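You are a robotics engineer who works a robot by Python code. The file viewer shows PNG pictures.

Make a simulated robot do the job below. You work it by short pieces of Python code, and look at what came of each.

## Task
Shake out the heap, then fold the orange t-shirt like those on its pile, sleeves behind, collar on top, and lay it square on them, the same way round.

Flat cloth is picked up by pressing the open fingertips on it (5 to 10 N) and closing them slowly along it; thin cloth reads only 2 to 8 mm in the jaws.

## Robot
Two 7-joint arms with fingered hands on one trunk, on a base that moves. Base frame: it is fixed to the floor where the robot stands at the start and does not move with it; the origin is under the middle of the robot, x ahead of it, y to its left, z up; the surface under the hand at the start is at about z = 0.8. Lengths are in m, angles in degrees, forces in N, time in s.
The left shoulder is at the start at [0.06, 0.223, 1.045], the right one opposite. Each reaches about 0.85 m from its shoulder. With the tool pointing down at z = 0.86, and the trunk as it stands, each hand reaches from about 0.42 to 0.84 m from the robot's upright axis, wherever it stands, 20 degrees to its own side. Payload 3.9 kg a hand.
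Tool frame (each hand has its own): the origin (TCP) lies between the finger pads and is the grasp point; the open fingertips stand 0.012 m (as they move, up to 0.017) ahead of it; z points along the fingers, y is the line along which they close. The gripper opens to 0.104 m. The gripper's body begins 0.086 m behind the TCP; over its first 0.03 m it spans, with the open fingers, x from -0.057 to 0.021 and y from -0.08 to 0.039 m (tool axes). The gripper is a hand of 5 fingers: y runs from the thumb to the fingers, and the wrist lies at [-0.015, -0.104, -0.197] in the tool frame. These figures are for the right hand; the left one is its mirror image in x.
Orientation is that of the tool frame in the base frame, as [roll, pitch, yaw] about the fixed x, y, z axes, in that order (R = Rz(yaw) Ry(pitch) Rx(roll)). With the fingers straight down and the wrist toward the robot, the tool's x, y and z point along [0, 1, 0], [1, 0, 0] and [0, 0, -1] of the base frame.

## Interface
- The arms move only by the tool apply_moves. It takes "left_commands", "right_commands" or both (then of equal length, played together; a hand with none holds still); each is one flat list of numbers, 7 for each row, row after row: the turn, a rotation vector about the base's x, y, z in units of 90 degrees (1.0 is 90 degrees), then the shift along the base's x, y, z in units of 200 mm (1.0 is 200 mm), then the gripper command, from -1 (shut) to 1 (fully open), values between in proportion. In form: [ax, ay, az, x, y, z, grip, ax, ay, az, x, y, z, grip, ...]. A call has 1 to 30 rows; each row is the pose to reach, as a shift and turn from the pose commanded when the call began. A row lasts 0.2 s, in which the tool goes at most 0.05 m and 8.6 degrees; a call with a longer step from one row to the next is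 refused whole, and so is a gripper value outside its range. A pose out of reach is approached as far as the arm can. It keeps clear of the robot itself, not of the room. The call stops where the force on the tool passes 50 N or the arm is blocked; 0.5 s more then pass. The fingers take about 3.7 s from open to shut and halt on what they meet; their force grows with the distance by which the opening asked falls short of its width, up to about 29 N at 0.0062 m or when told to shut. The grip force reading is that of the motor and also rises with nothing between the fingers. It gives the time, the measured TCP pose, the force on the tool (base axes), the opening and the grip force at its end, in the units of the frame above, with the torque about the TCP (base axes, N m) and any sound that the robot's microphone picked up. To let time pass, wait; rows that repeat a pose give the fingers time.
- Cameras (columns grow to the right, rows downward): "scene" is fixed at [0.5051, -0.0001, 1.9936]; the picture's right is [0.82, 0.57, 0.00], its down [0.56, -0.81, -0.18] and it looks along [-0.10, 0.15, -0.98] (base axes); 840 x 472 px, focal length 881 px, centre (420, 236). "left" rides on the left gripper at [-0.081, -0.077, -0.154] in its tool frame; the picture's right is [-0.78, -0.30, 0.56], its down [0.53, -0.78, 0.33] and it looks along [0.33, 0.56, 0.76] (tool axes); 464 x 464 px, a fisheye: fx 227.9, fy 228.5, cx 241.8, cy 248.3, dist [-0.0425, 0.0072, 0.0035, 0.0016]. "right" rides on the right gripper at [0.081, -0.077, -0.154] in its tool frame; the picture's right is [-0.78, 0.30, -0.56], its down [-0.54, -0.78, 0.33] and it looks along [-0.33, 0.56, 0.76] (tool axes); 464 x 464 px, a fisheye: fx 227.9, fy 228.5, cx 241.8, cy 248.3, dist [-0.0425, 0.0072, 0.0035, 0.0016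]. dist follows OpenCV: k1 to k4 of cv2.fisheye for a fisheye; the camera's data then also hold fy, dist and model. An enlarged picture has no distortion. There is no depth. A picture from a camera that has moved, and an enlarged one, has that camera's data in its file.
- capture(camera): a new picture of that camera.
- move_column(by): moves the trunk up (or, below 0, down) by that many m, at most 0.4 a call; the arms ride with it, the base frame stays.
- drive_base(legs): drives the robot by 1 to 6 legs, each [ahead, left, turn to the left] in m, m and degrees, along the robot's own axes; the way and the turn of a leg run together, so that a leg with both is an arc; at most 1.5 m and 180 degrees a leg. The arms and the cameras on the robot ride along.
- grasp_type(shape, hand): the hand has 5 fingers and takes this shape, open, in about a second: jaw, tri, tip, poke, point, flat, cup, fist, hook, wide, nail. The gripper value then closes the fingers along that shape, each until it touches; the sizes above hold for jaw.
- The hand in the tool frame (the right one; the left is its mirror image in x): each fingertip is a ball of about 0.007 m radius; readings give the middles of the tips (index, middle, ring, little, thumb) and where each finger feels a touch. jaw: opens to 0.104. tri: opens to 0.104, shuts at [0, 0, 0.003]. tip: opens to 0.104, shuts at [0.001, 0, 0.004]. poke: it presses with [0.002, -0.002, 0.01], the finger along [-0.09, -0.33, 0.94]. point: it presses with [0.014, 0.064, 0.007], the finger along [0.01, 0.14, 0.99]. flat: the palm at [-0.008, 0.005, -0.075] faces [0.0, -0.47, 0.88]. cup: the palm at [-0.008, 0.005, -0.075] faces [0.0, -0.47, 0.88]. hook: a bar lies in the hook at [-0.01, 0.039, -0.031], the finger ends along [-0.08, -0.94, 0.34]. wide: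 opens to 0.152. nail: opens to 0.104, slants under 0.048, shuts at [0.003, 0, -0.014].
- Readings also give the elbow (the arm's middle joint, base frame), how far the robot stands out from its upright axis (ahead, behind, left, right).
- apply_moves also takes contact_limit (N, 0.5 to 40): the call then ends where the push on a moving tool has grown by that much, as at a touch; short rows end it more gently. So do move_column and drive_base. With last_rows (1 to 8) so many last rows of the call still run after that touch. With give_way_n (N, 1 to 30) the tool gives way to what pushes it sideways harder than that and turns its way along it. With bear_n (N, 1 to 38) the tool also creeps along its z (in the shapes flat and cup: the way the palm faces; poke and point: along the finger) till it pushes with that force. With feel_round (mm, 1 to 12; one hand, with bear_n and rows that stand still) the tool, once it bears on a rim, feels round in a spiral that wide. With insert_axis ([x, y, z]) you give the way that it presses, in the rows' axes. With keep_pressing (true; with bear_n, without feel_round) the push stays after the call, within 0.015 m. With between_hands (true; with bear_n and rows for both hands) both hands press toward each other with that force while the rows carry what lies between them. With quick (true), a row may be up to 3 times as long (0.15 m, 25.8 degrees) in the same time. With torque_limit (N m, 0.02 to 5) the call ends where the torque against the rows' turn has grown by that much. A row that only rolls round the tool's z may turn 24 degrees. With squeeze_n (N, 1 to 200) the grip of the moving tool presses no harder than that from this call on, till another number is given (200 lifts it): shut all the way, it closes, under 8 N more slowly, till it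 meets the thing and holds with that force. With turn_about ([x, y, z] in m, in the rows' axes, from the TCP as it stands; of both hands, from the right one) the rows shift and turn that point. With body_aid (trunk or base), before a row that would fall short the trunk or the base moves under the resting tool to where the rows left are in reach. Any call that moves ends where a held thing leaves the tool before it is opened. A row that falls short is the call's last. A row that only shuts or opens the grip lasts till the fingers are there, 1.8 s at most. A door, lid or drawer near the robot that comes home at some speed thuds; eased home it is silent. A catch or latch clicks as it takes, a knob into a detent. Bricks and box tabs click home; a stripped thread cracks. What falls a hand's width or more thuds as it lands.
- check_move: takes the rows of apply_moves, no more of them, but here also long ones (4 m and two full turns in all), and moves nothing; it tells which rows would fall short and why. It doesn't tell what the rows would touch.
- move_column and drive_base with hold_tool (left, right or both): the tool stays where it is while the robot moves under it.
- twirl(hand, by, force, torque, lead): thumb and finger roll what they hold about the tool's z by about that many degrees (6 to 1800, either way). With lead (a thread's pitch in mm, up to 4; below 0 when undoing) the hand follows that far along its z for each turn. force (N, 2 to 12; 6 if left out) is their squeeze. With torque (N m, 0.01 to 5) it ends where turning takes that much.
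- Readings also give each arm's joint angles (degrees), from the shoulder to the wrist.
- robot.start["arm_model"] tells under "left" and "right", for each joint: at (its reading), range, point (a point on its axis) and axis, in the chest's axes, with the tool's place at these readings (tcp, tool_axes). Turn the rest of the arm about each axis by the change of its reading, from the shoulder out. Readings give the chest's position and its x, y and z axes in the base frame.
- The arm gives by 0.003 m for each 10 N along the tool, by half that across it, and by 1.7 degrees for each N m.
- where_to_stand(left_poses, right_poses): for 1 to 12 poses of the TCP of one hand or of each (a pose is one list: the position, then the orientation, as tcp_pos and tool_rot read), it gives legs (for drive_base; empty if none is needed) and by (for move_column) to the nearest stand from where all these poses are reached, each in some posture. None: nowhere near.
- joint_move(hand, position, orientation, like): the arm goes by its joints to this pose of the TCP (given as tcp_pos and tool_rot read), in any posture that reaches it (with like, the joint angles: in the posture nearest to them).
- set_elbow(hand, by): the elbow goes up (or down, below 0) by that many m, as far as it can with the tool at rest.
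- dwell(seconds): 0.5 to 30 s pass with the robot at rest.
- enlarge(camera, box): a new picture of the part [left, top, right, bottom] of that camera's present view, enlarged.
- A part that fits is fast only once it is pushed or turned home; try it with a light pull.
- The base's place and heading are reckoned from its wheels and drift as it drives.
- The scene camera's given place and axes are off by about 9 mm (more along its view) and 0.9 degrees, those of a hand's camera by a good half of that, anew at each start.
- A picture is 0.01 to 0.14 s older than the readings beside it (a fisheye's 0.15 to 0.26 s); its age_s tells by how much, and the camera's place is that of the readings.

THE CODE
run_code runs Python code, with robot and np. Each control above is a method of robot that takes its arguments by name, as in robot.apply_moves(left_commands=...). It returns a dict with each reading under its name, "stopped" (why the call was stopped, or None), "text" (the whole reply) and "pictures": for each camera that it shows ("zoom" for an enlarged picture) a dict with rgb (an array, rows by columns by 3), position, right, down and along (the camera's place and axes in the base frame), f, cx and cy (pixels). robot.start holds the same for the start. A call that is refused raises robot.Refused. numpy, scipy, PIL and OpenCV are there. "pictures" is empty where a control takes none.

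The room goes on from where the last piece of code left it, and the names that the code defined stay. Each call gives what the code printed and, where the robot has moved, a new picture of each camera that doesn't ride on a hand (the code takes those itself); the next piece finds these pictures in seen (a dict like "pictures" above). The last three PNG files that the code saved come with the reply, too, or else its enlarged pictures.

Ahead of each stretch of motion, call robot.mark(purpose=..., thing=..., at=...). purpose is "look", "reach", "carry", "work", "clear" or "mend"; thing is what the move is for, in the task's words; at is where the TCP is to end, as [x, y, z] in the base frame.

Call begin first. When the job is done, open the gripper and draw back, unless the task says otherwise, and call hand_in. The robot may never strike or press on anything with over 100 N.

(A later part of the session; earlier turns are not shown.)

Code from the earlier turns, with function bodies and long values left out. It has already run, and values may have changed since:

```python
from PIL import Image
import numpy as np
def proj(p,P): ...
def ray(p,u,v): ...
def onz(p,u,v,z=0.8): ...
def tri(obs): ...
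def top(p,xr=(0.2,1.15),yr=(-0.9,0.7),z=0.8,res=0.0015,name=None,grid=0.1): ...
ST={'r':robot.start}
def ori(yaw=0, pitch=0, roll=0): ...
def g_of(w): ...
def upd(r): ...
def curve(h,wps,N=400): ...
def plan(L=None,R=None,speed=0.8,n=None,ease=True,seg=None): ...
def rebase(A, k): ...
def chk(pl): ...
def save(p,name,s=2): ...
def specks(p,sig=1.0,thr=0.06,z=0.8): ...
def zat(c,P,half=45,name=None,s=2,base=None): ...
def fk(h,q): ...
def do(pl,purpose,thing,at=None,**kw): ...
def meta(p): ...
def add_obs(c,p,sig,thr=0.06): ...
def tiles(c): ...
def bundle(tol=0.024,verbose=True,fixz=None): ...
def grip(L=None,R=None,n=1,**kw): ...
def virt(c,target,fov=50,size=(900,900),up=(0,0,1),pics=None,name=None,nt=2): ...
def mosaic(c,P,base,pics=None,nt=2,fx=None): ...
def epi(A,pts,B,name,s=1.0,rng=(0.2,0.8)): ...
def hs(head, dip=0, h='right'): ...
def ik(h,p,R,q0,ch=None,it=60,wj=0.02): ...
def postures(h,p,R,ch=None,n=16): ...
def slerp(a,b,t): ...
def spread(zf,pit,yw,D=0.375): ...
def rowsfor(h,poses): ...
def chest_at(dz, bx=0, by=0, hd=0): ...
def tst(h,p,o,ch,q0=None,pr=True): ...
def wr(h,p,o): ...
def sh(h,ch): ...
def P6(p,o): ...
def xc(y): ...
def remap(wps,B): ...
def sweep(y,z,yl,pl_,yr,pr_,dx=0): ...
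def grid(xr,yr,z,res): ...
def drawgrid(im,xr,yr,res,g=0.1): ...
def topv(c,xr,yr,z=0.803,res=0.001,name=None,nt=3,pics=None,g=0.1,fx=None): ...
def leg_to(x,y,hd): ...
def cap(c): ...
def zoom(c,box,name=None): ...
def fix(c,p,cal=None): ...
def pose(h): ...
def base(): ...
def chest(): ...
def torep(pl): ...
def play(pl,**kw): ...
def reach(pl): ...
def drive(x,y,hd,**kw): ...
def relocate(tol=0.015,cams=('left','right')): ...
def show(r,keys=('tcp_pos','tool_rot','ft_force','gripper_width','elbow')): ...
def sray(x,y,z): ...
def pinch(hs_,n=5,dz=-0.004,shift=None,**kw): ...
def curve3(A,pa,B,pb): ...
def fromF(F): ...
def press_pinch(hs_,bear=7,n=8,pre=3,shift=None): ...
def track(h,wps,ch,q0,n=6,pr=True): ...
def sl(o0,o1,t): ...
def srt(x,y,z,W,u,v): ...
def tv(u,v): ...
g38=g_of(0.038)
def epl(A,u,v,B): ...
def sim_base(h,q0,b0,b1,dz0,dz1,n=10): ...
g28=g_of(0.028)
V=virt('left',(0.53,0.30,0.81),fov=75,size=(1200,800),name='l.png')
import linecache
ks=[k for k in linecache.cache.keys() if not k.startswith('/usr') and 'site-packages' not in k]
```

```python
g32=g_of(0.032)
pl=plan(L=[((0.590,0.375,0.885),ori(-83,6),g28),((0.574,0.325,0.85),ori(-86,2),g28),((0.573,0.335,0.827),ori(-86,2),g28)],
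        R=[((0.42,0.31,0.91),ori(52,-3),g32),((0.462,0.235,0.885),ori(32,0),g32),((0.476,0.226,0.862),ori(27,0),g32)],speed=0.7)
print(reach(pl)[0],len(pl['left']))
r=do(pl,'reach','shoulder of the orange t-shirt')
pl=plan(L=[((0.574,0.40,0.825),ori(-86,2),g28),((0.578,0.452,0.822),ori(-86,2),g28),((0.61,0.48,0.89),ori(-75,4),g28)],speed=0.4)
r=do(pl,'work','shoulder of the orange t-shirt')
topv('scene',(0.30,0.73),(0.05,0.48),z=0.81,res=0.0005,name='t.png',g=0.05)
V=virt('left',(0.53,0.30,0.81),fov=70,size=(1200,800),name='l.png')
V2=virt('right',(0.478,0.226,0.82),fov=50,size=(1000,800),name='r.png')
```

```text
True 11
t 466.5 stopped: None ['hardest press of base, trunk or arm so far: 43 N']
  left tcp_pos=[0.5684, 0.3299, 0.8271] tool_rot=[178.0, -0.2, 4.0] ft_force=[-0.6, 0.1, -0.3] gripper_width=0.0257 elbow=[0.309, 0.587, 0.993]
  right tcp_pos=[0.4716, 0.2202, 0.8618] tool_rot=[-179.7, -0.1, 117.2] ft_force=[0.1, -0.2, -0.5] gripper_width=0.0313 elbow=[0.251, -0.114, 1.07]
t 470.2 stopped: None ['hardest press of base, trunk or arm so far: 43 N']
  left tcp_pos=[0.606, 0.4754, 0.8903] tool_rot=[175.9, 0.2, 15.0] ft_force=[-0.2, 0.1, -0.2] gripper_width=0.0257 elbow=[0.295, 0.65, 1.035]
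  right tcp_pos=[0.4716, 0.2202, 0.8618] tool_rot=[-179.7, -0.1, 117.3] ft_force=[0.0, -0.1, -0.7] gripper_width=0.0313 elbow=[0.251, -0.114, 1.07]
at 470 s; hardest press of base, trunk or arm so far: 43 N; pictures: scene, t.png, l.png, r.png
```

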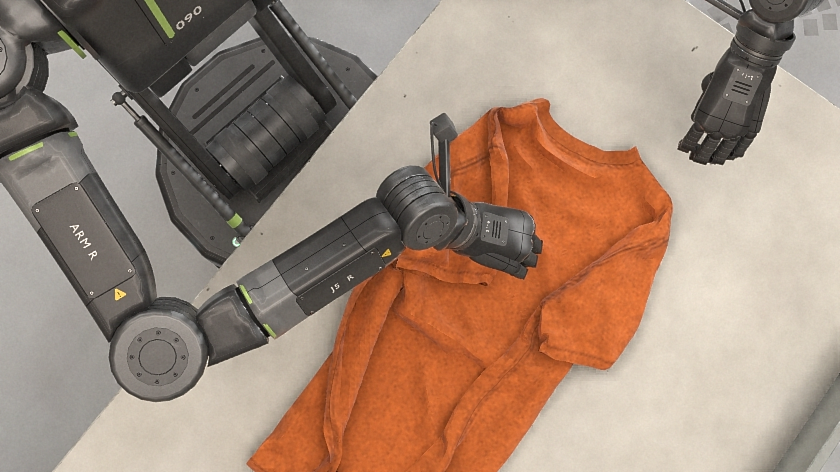

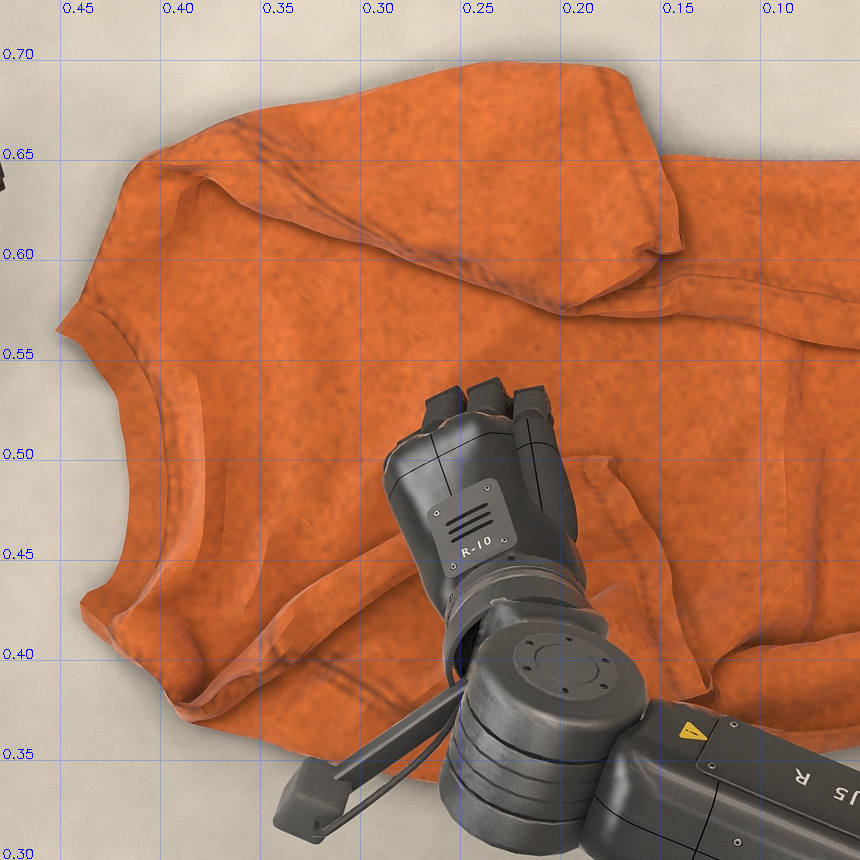

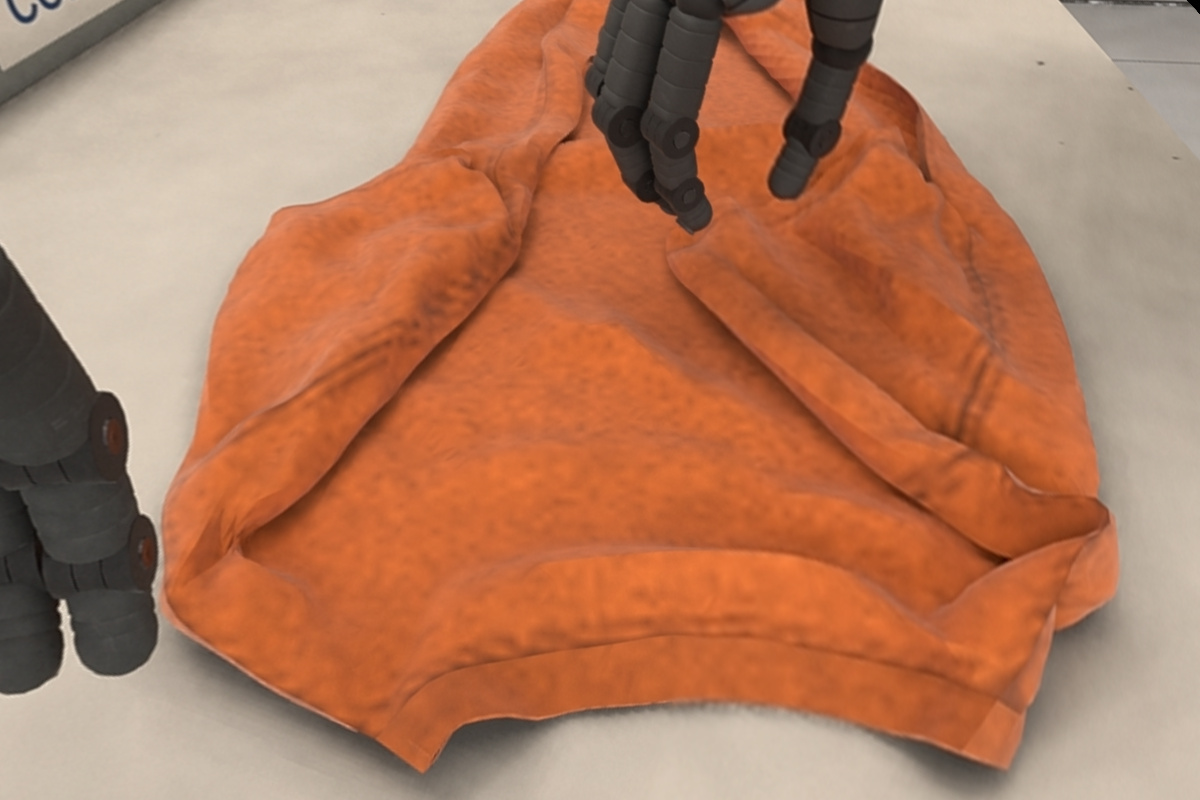

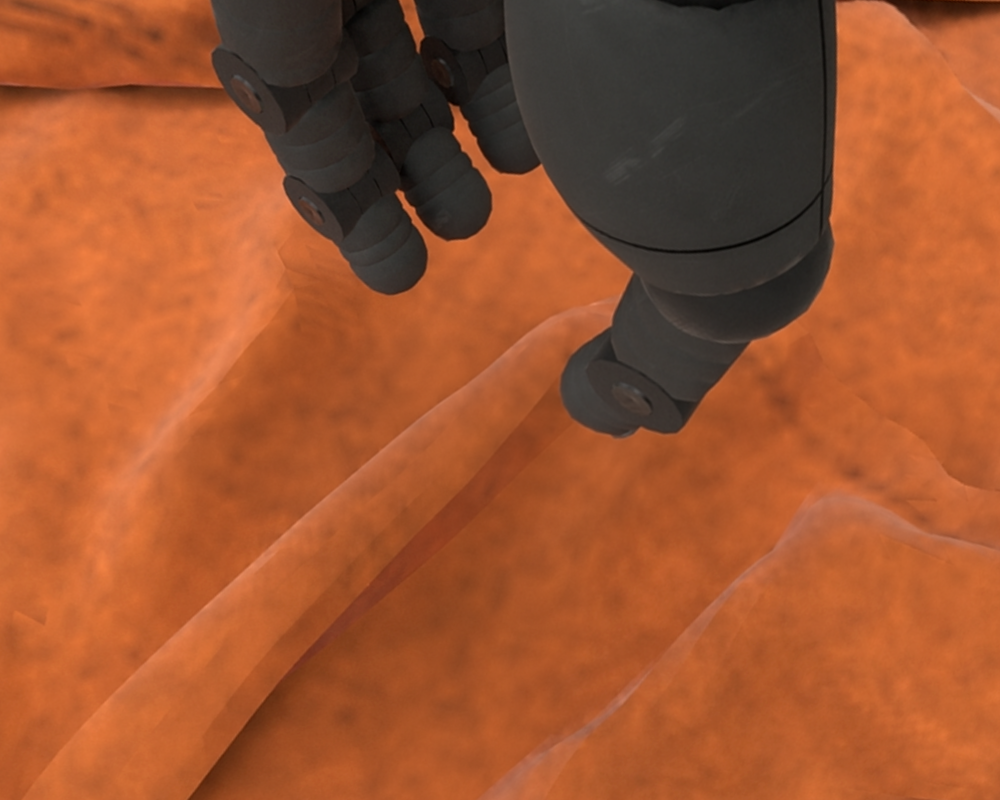

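```python
def hit(Vv,u,v,poly):
    # intersect a ray with the scene-camera sheet through a polyline given at z=0.81
    best=None
    for a,b in zip(poly[:-1],poly[1:]):
        for t in np.linspace(0,1,30):
            xy=np.array(a)*(1-t)+np.array(b)*t
            X,e=tri([(Vv,u,v),sray(*xy,0.81)])
            if best is None or e[0]<best[1]: best=(X,e[0])
    return np.round(best[0],4),round(best[1],4)
outer=[(0.437,0.325),(0.458,0.29),(0.48,0.25),(0.495,0.215),(0.50,0.195),(0.501,0.178)]
inner=[(0.425,0.295),(0.445,0.265),(0.46,0.24),(0.473,0.212)]
for uv in [(300,517),(420,415),(520,340),(590,303)]: print('outer',hit(V2,*uv,outer))
for uv in [(370,595),(470,510),(560,432)]: print('inner foot',hit(V2,*uv,inner))
for uv in [(380,575),(480,465),(555,385)]: print('inner top',hit(V2,*uv,[(0.428,0.295),(0.448,0.265),(0.464,0.24),(0.479,0.212)]))
for uv in [(672,265),(740,335),(820,410)]: print('outer L',hit(V,*uv,outer))
print(ST['r']['right_fingertips'])
```

```text
outer (array([0.4674, 0.2716, 0.8179]), 0.0)
outer (array([0.4833, 0.242 , 0.8139]), 0.0001)
outer (array([0.4945, 0.2156, 0.8128]), 0.0001)
outer (array([0.4995, 0.1968, 0.811 ]), 0.0001)
inner foot (array([0.4451, 0.2628, 0.8244]), 0.0001)
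inner foot (array([0.4605, 0.2387, 0.811 ]), 0.0001)
inner foot (array([0.4722, 0.2142, 0.8084]), 0.0001)
inner top (array([0.4501, 0.2601, 0.8196]), 0.0001)
inner top (array([0.4663, 0.2345, 0.8179]), 0.0001)
inner top (array([0.4767, 0.2145, 0.8218]), 0.0001)
outer L (array([0.5008, 0.1835, 0.7965]), 0.0)
outer L (array([0.4742, 0.2603, 0.8131]), 0.0002)
outer L (array([0.4481, 0.3058, 0.8141]), 0.0001)
[[0.0061, 0.0235, 0.0039], [-0.0111, 0.0231, 0.0044], [-0.0279, 0.0226, 0.0007], [-0.0427, 0.025, -0.0127], [-0.0006, -0.0243, 0.0028]]
at 470 s; hardest press of base, trunk or arm so far: 43 N; pictures: none, as the robot has not moved
```

```python
oR=ori(27,-3)
pl=plan(R=[((0.4775,0.227,0.816),oR,g32)],speed=0.35)
r=do(pl,'reach','near sleeve of the orange t-shirt')
r=grip(R=-1,n=7); print(r['right_fingertips'],r['right_finger_force'],r.get('right_touch'))
r=grip(R=-1,n=1); print(r['right_fingertips'],r['right_finger_force'],r.get('right_touch'))
pl=plan(R=[((0.482,0.229,0.846),oR,-1)],speed=0.35)
r=do(pl,'work','near sleeve of the orange t-shirt')
V=virt('left',(0.48,0.25,0.82),fov=50,size=(1200,800),name='l.png')
V2=virt('right',(0.478,0.226,0.83),fov=60,size=(1000,800),name='r.png')
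```

```text
t 471.4 stopped: None ['hardest press of base, trunk or arm so far: 43 N']
  left tcp_pos=[0.6057, 0.4752, 0.89] tool_rot=[175.9, 0.2, 14.9] ft_force=[-0.2, 0.0, 0.1] gripper_width=0.0257 elbow=[0.294, 0.65, 1.035]
  right tcp_pos=[0.4728, 0.2221, 0.816] tool_rot=[-177.3, 0.3, 116.9] ft_force=[0.6, -0.5, 0.2] gripper_width=0.0313 elbow=[0.249, -0.1, 1.049]
t 473.5 stopped: None ['hardest press of base, trunk or arm so far: 43 N']
  left tcp_pos=[0.6058, 0.4753, 0.89] tool_rot=[175.9, 0.2, 14.9] ft_force=[-0.2, 0.1, -0.1] gripper_width=0.0257 elbow=[0.294, 0.65, 1.035]
  right tcp_pos=[0.473, 0.2221, 0.8165] tool_rot=[-177.4, 0.3, 116.9] ft_force=[0.3, -0.3, -0.2] gripper_width=0.0071 elbow=[0.249, -0.1, 1.049]
[[0.0052, 0.0129, 0.0044], [-0.0109, 0.0084, 0.0025], [-0.0277, 0.0057, 0.0016], [-0.0425, 0.0071, -0.0115], [0.0018, 0.0004, 0.0]] 29.2 None
t 474.2 stopped: None ['hardest press of base, trunk or arm so far: 43 N']
  left tcp_pos=[0.6057, 0.4753, 0.89] tool_rot=[175.9, 0.2, 14.9] ft_force=[-0.4, 0.1, 0.1] gripper_width=0.0257 elbow=[0.294, 0.65, 1.035]
  right tcp_pos=[0.4729, 0.2222, 0.8166] tool_rot=[-177.4, 0.3, 116.8] ft_force=[0.1, -0.2, 0.3] gripper_width=0.0022 elbow=[0.249, -0.1, 1.049]
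[[0.006, 0.0127, 0.0051], [-0.0124, 0.0051, 0.0019], [-0.0279, 0.003, -0.0003], [-0.0433, 0.0048, -0.012], [0.0018, 0.009, -0.004]] 29.1 None
t 475.1 stopped: None ['hardest press of base, trunk or arm so far: 43 N']
  left tcp_pos=[0.6059, 0.4754, 0.8897] tool_rot=[175.9, 0.2, 14.9] ft_force=[-0.4, 0.3, -0.5] gripper_width=0.0257 elbow=[0.295, 0.65, 1.034]
  right tcp_pos=[0.4782, 0.2241, 0.8454] tool_rot=[-176.7, -0.1, 117.4] ft_force=[0.2, -0.4, -0.5] gripper_width=0.0015 elbow=[0.257, -0.1, 1.067]
at 475 s; hardest press of base, trunk or arm so far: 43 N; pictures: scene, l.png, r.png
```

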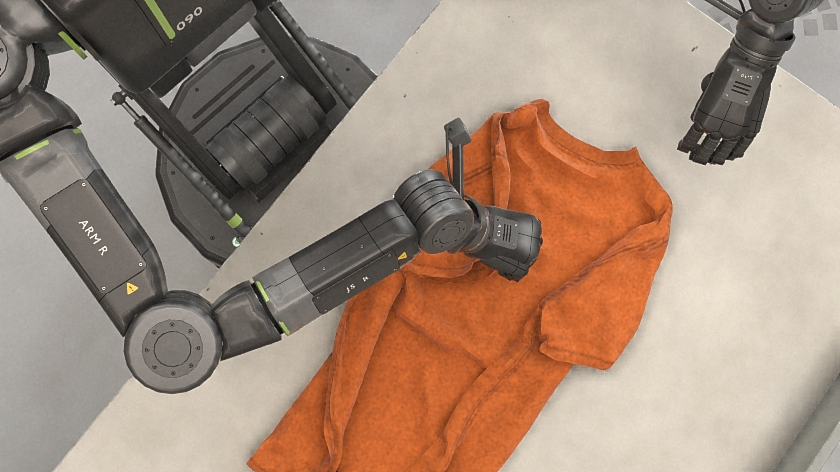

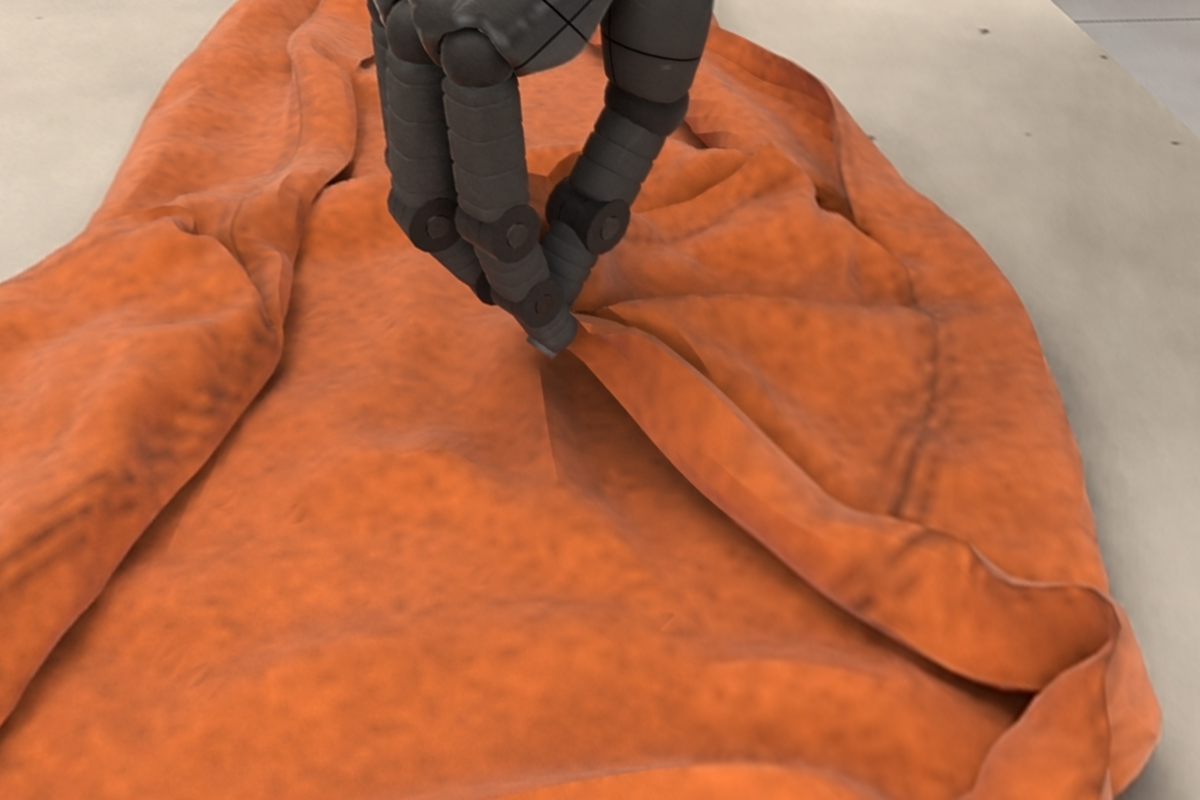

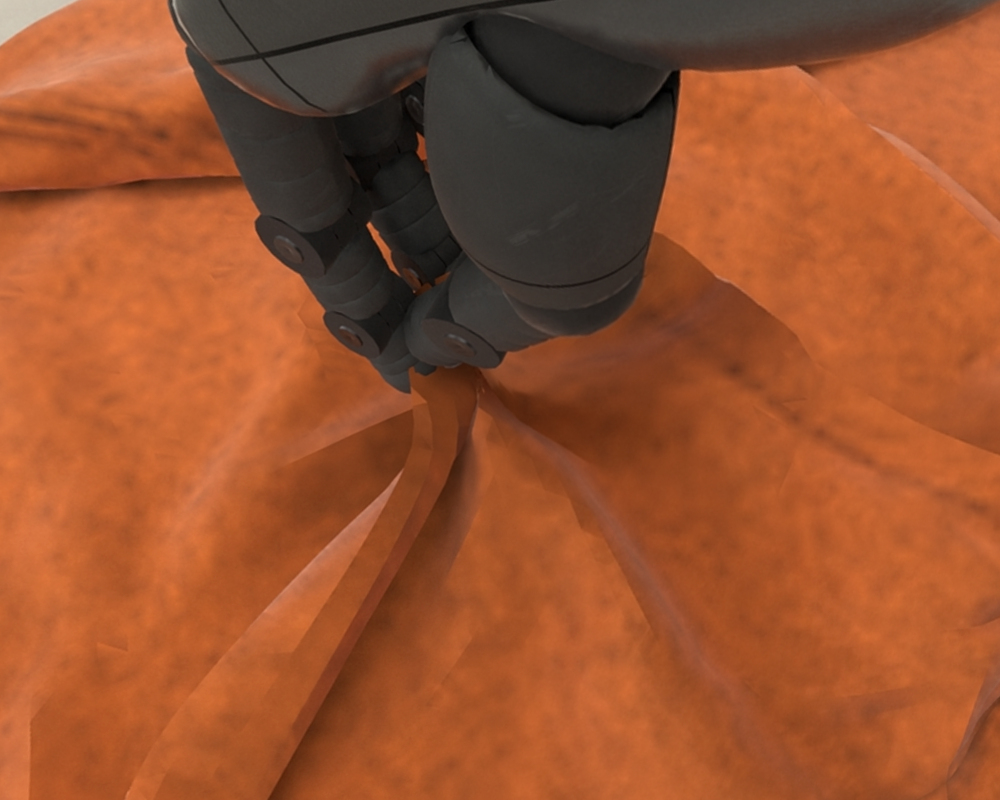

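```python
V=virt('left',(0.485,0.235,0.825),fov=24,size=(1200,900),name='l.png')
a=V['rgb'].astype(np.float32); a=np.clip((a/255)**0.6*255,0,255).astype(np.uint8); Image.fromarray(a).save('l.png')
topv('scene',(0.30,0.73),(0.05,0.48),z=0.81,res=0.0005,name='t.png',g=0.05)
V2=virt('right',(0.485,0.232,0.83),fov=30,size=(1000,800),name='r.png')
a=V2['rgb'].astype(np.float32); a=np.clip((a/255)**0.6*255,0,255).astype(np.uint8); Image.fromarray(a).save('r.png')
```

```text
at 475 s; hardest press of base, trunk or arm so far: 43 N; pictures: l.png, t.png, r.png
```

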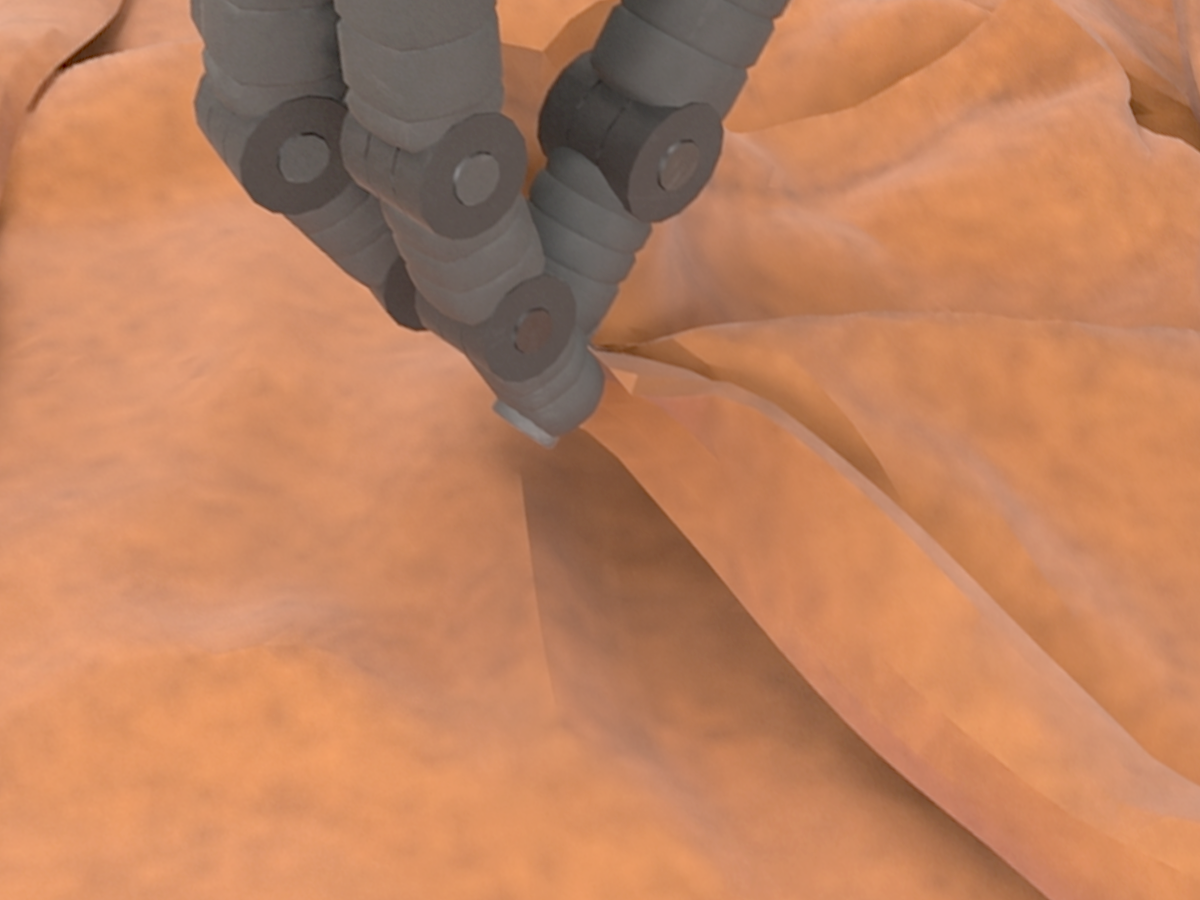

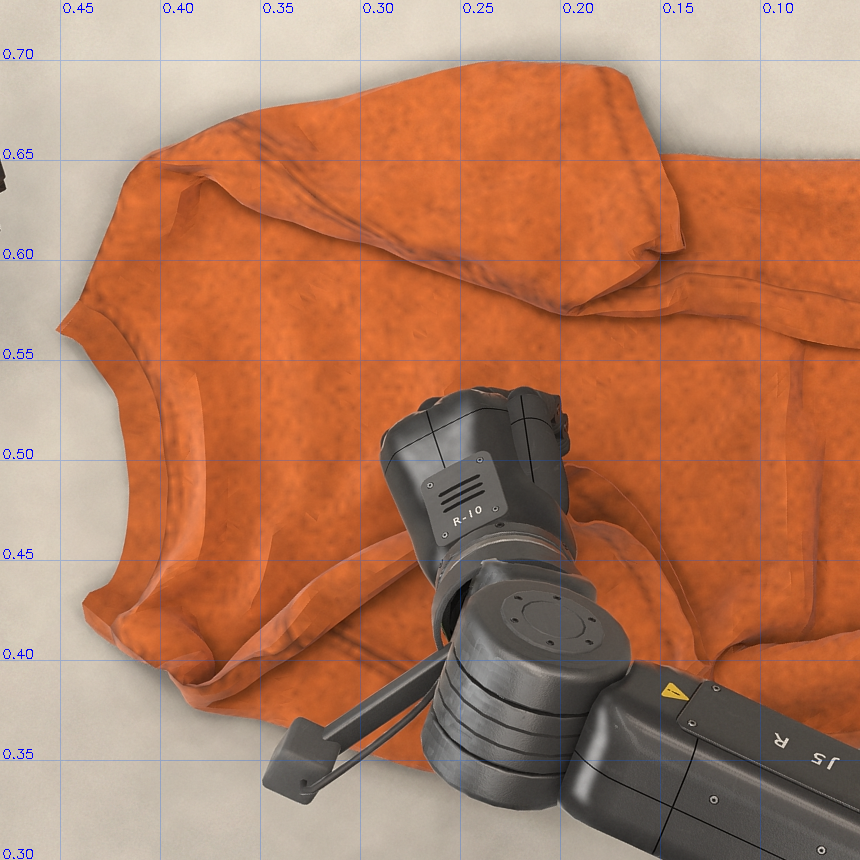

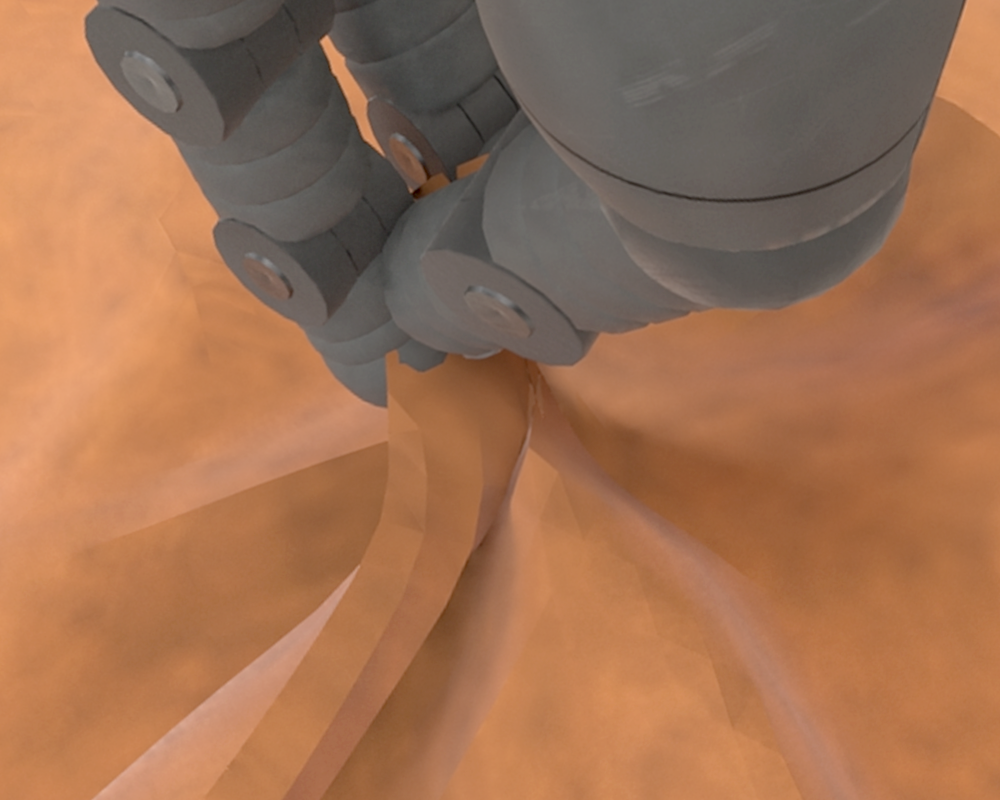

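```python
pl=plan(R=[((0.512,0.247,0.860),ori(25,-3),-1)],speed=0.35)
r=do(pl,'work','near sleeve of the orange t-shirt')
V=virt('left',(0.49,0.25,0.825),fov=45,size=(1200,900),name='l.png')
V2=virt('right',(0.50,0.245,0.83),fov=70,size=(1000,800),name='r.png')
```

```text
t 476.6 stopped: None ['hardest press of base, trunk or arm so far: 43 N']
  left tcp_pos=[0.6058, 0.4751, 0.8901] tool_rot=[175.9, 0.2, 14.9] ft_force=[-0.2, 0.0, -0.3] gripper_width=0.0257 elbow=[0.295, 0.65, 1.034]
  right tcp_pos=[0.5078, 0.2418, 0.8604] tool_rot=[-177.2, -0.3, 114.7] ft_force=[-0.3, -0.4, -0.4] gripper_width=0.0015 elbow=[0.27, -0.073, 1.074]
at 477 s; hardest press of base, trunk or arm so far: 43 N; pictures: scene, l.png, r.png
```

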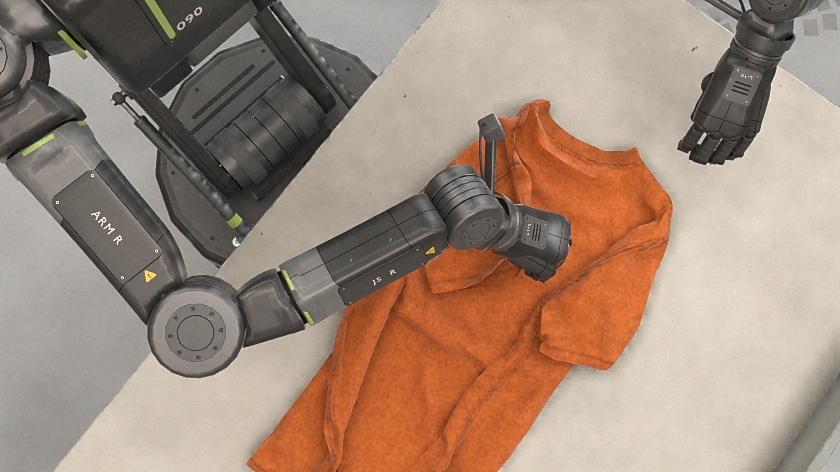

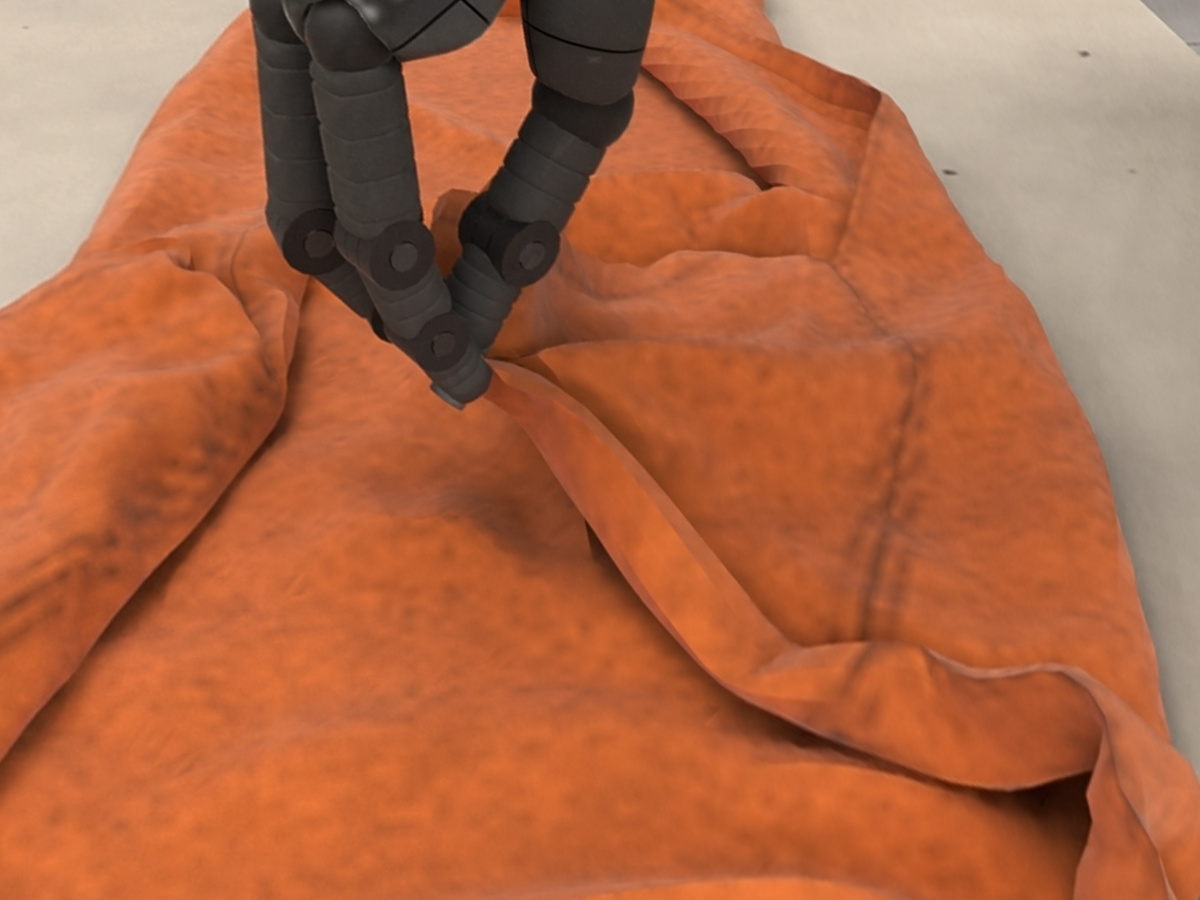

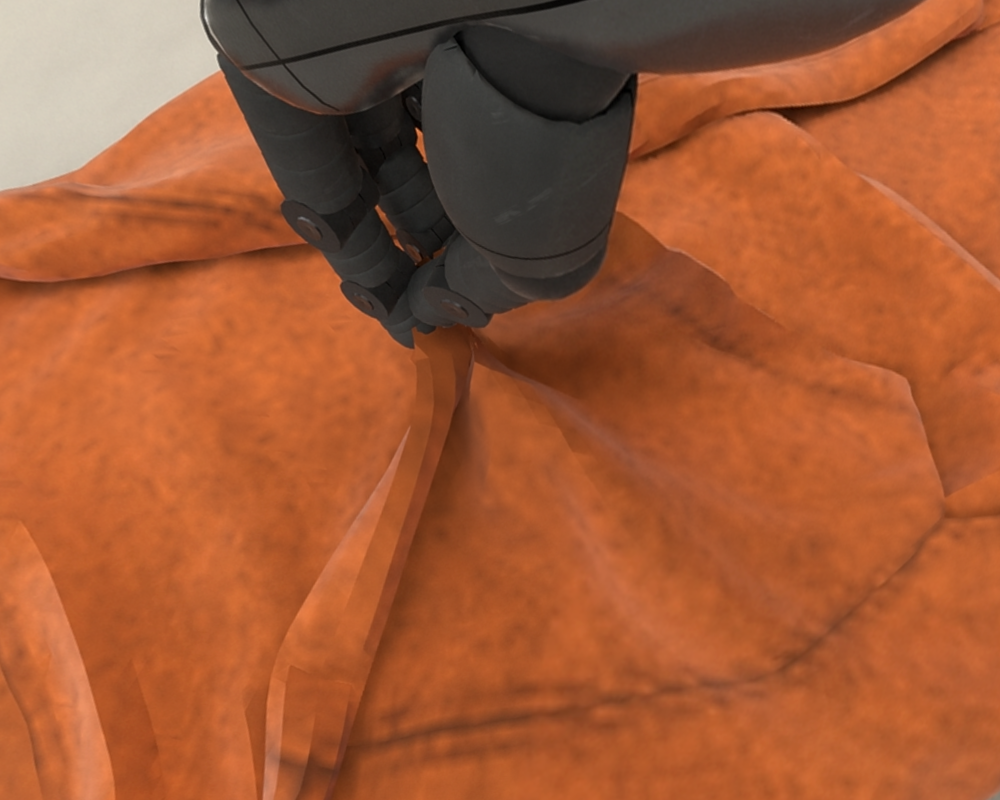

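```python
a=topv('scene',(0.30,0.73),(-0.1,0.48),z=0.81,res=0.0007,name='t.png',g=0.05)
b=topv('left',(0.30,0.73),(-0.1,0.48),z=0.81,res=0.0007,name='l.png',g=0.05)
c=topv('right',(0.30,0.73),(-0.1,0.48),z=0.81,res=0.0007,name='r.png',g=0.05)
```

```text
at 477 s; hardest press of base, trunk or arm so far: 43 N; pictures: t.png, l.png, r.png
```

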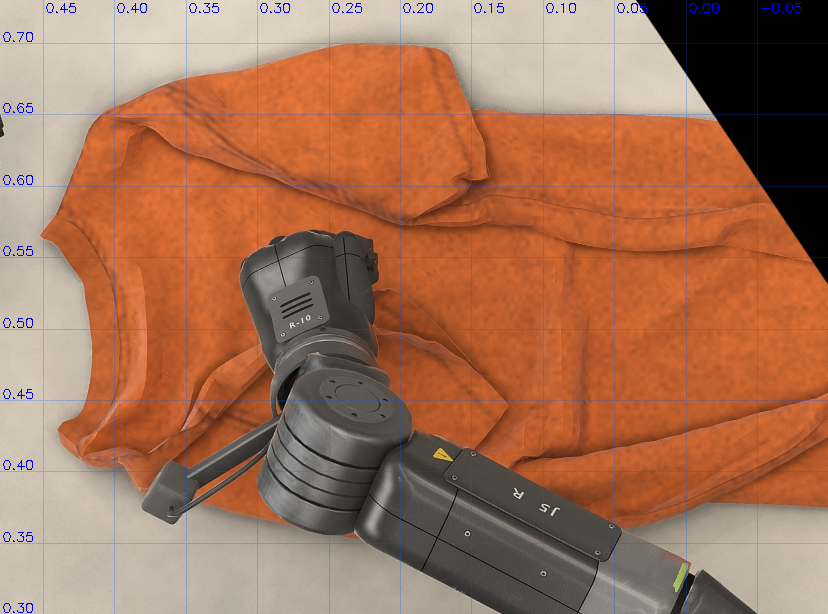

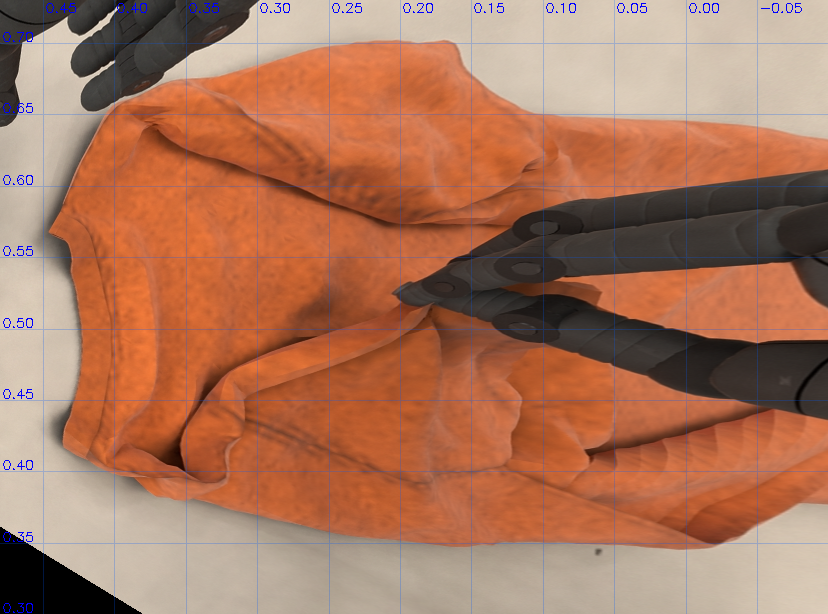

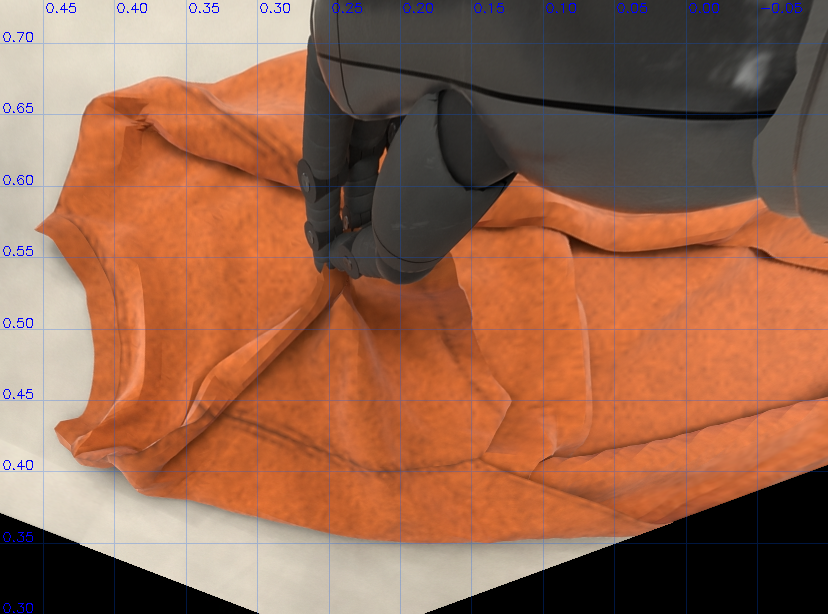

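```python
pl=plan(R=[((0.548,0.283,0.848),ori(32,-6),-1)],speed=0.35)
r=do(pl,'work','near sleeve of the orange t-shirt')
a=topv('scene',(0.30,0.73),(-0.1,0.48),z=0.81,res=0.0007,name='t.png',g=0.05)
V=virt('left',(0.47,0.28,0.82),fov=60,size=(1200,900),name='l.png')
c=topv('right',(0.30,0.73),(-0.1,0.48),z=0.81,res=0.0007,name='r.png',g=0.05)
```

```text
t 478.4 stopped: None ['hardest press of base, trunk or arm so far: 43 N']
  left tcp_pos=[0.6059, 0.4754, 0.8899] tool_rot=[175.9, 0.2, 14.9] ft_force=[-0.4, 0.0, -0.2] gripper_width=0.0257 elbow=[0.295, 0.65, 1.034]
  right tcp_pos=[0.5433, 0.2777, 0.8479] tool_rot=[-173.8, 0.0, 122.0] ft_force=[-0.2, -0.4, -0.6] gripper_width=0.0015 elbow=[0.284, -0.012, 1.078]
at 479 s; hardest press of base, trunk or arm so far: 43 N; pictures: scene, t.png, l.png, r.png
```

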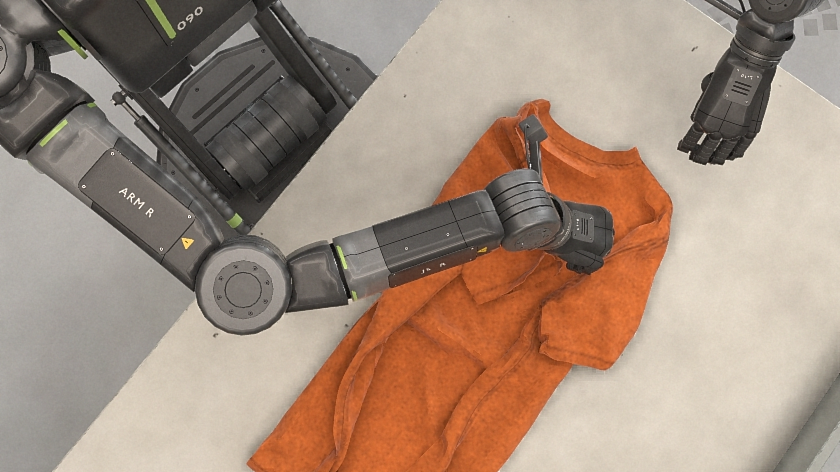

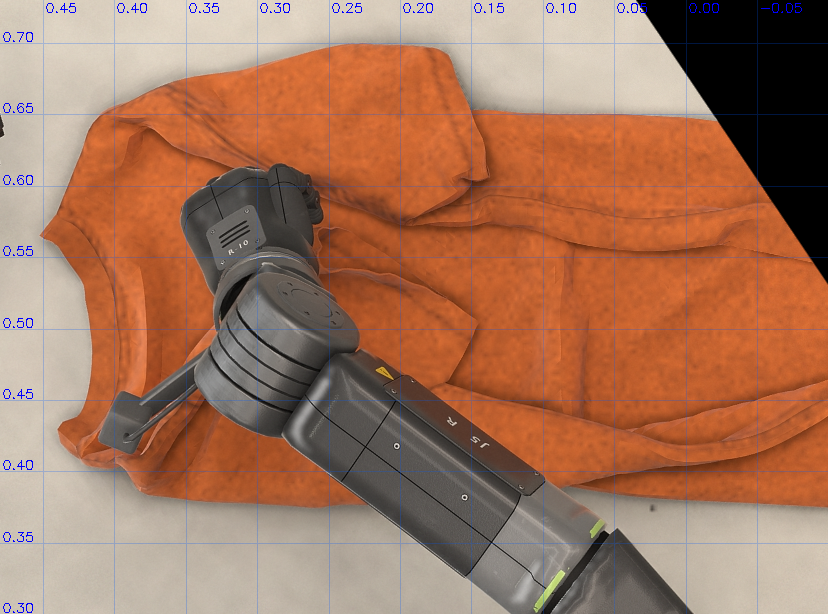

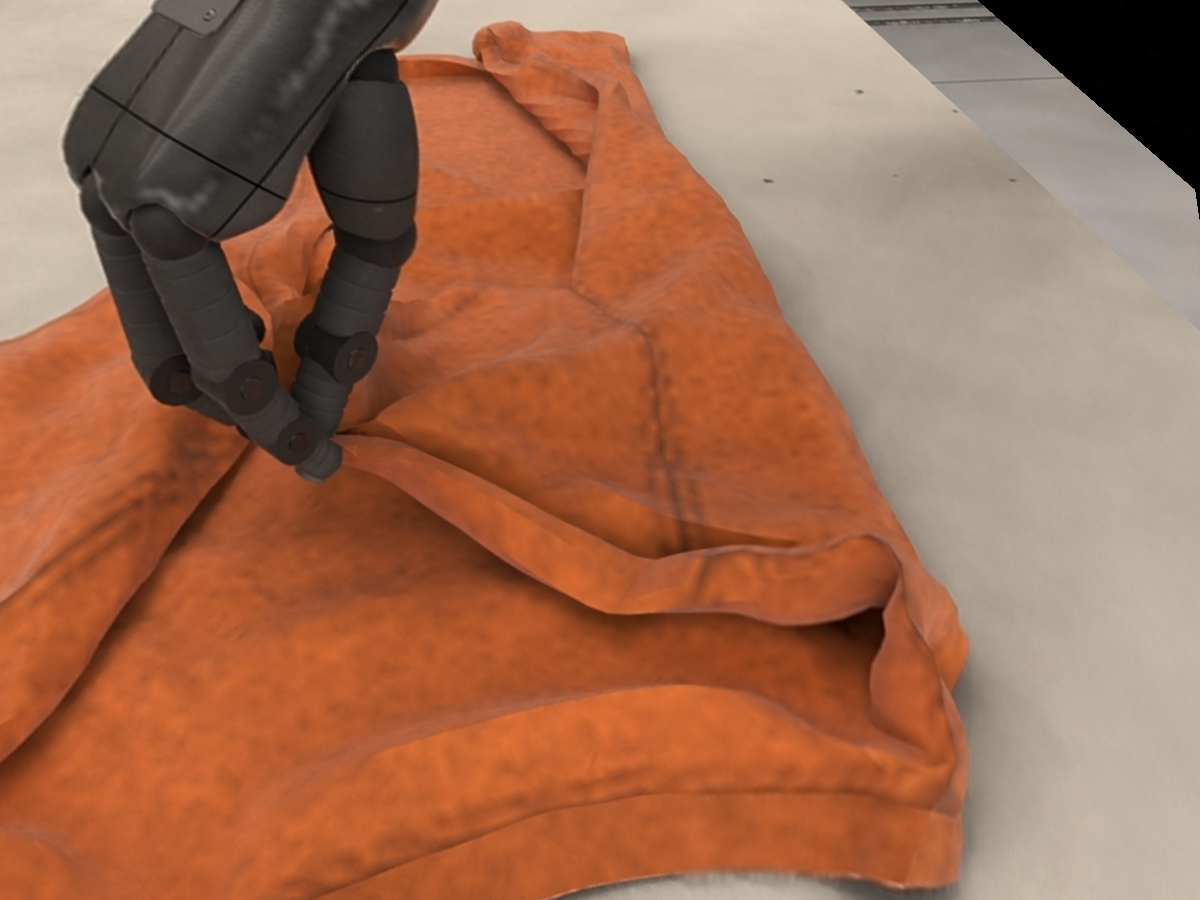

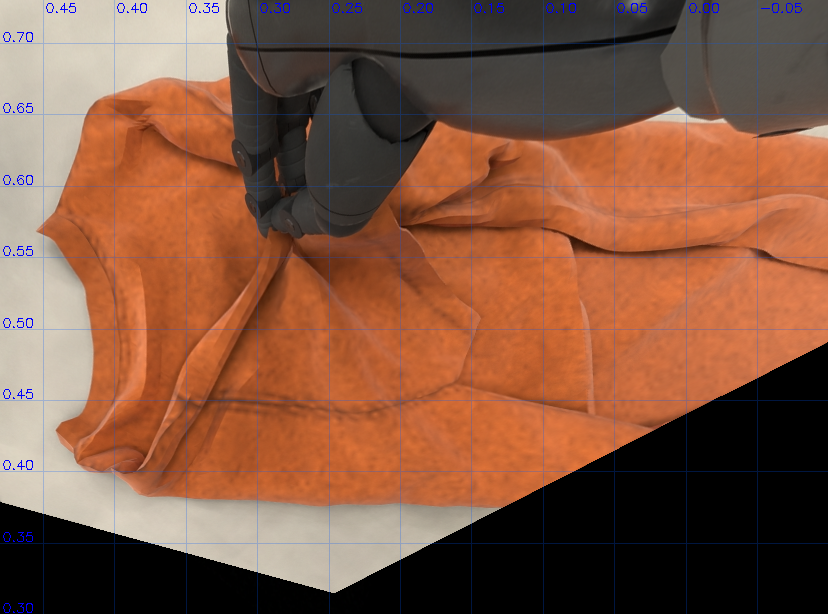

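```python
pl=plan(R=[((0.549,0.287,0.826),ori(32,-6),-1)],speed=0.3)
r=do(pl,'work','near sleeve of the orange t-shirt')
pl=plan(R=[((0.549,0.287,0.834),ori(32,-6),g_of(0.026))],n=6)
r=do(pl,'clear','near sleeve of the orange t-shirt')
g22=g_of(0.023)
pl=plan(R=[((0.54,0.28,0.885),ori(34,-4),g_of(0.03)),((0.44,0.13,0.93),ori(45,0),g_of(0.034)),((0.38,0.05,0.94),ori(52,3),g38)],
        L=[((0.63,0.46,0.895),ori(-68,4),g28),((0.675,0.30,0.895),ori(-35,4),g22),((0.689,0.196,0.856),ori(-14,4),g22)],speed=0.85)
print(reach(pl))
r=do(pl,'reach','far sleeve of the orange t-shirt',at=(0.689,0.196,0.856))
a=topv('scene',(0.30,0.76),(-0.1,0.48),z=0.81,res=0.0006,name='t.png',g=0.05)
V=virt('left',(0.68,0.19,0.81),fov=55,size=(1000,800),name='l.png')
V2=virt('right',(0.56,0.24,0.81),fov=70,size=(1200,800),name='r.png')
```

```text
t 479.4 stopped: None ['hardest press of base, trunk or arm so far: 43 N']
  left tcp_pos=[0.6059, 0.4754, 0.8899] tool_rot=[175.9, 0.2, 14.9] ft_force=[-0.5, 0.3, 0.2] gripper_width=0.0257 elbow=[0.295, 0.65, 1.034]
  right tcp_pos=[0.5447, 0.2816, 0.8253] tool_rot=[-174.3, 0.0, 122.4] ft_force=[0.1, -0.4, -0.4] gripper_width=0.0015 elbow=[0.281, -0.005, 1.066]
t 481.0 stopped: None ['hardest press of base, trunk or arm so far: 43 N']
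  left tcp_pos=[0.6059, 0.4753, 0.8899] tool_rot=[175.9, 0.2, 14.9] ft_force=[-0.3, 0.4, 0.0] gripper_width=0.0257 elbow=[0.295, 0.65, 1.034]
  right tcp_pos=[0.5452, 0.282, 0.8343] tool_rot=[-173.7, 0.1, 121.9] ft_force=[0.4, 0.0, -0.6] gripper_width=0.0245 elbow=[0.282, -0.004, 1.071]
(True, 'every row is in reach')
t 484.9 stopped: None ['hardest press of base, trunk or arm so far: 43 N']
  left tcp_pos=[0.6849, 0.1909, 0.8566] tool_rot=[176.3, -0.3, 76.1] ft_force=[-0.4, 0.2, 0.2] gripper_width=0.0226 elbow=[0.354, 0.44, 1.015]
  right tcp_pos=[0.3762, 0.0441, 0.9398] tool_rot=[176.7, -0.1, 142.2] ft_force=[0.1, -0.2, -0.5] gripper_width=0.0369 elbow=[0.105, -0.272, 1.117]
at 485 s; hardest press of base, trunk or arm so far: 43 N; pictures: scene, t.png, l.png, r.png
```

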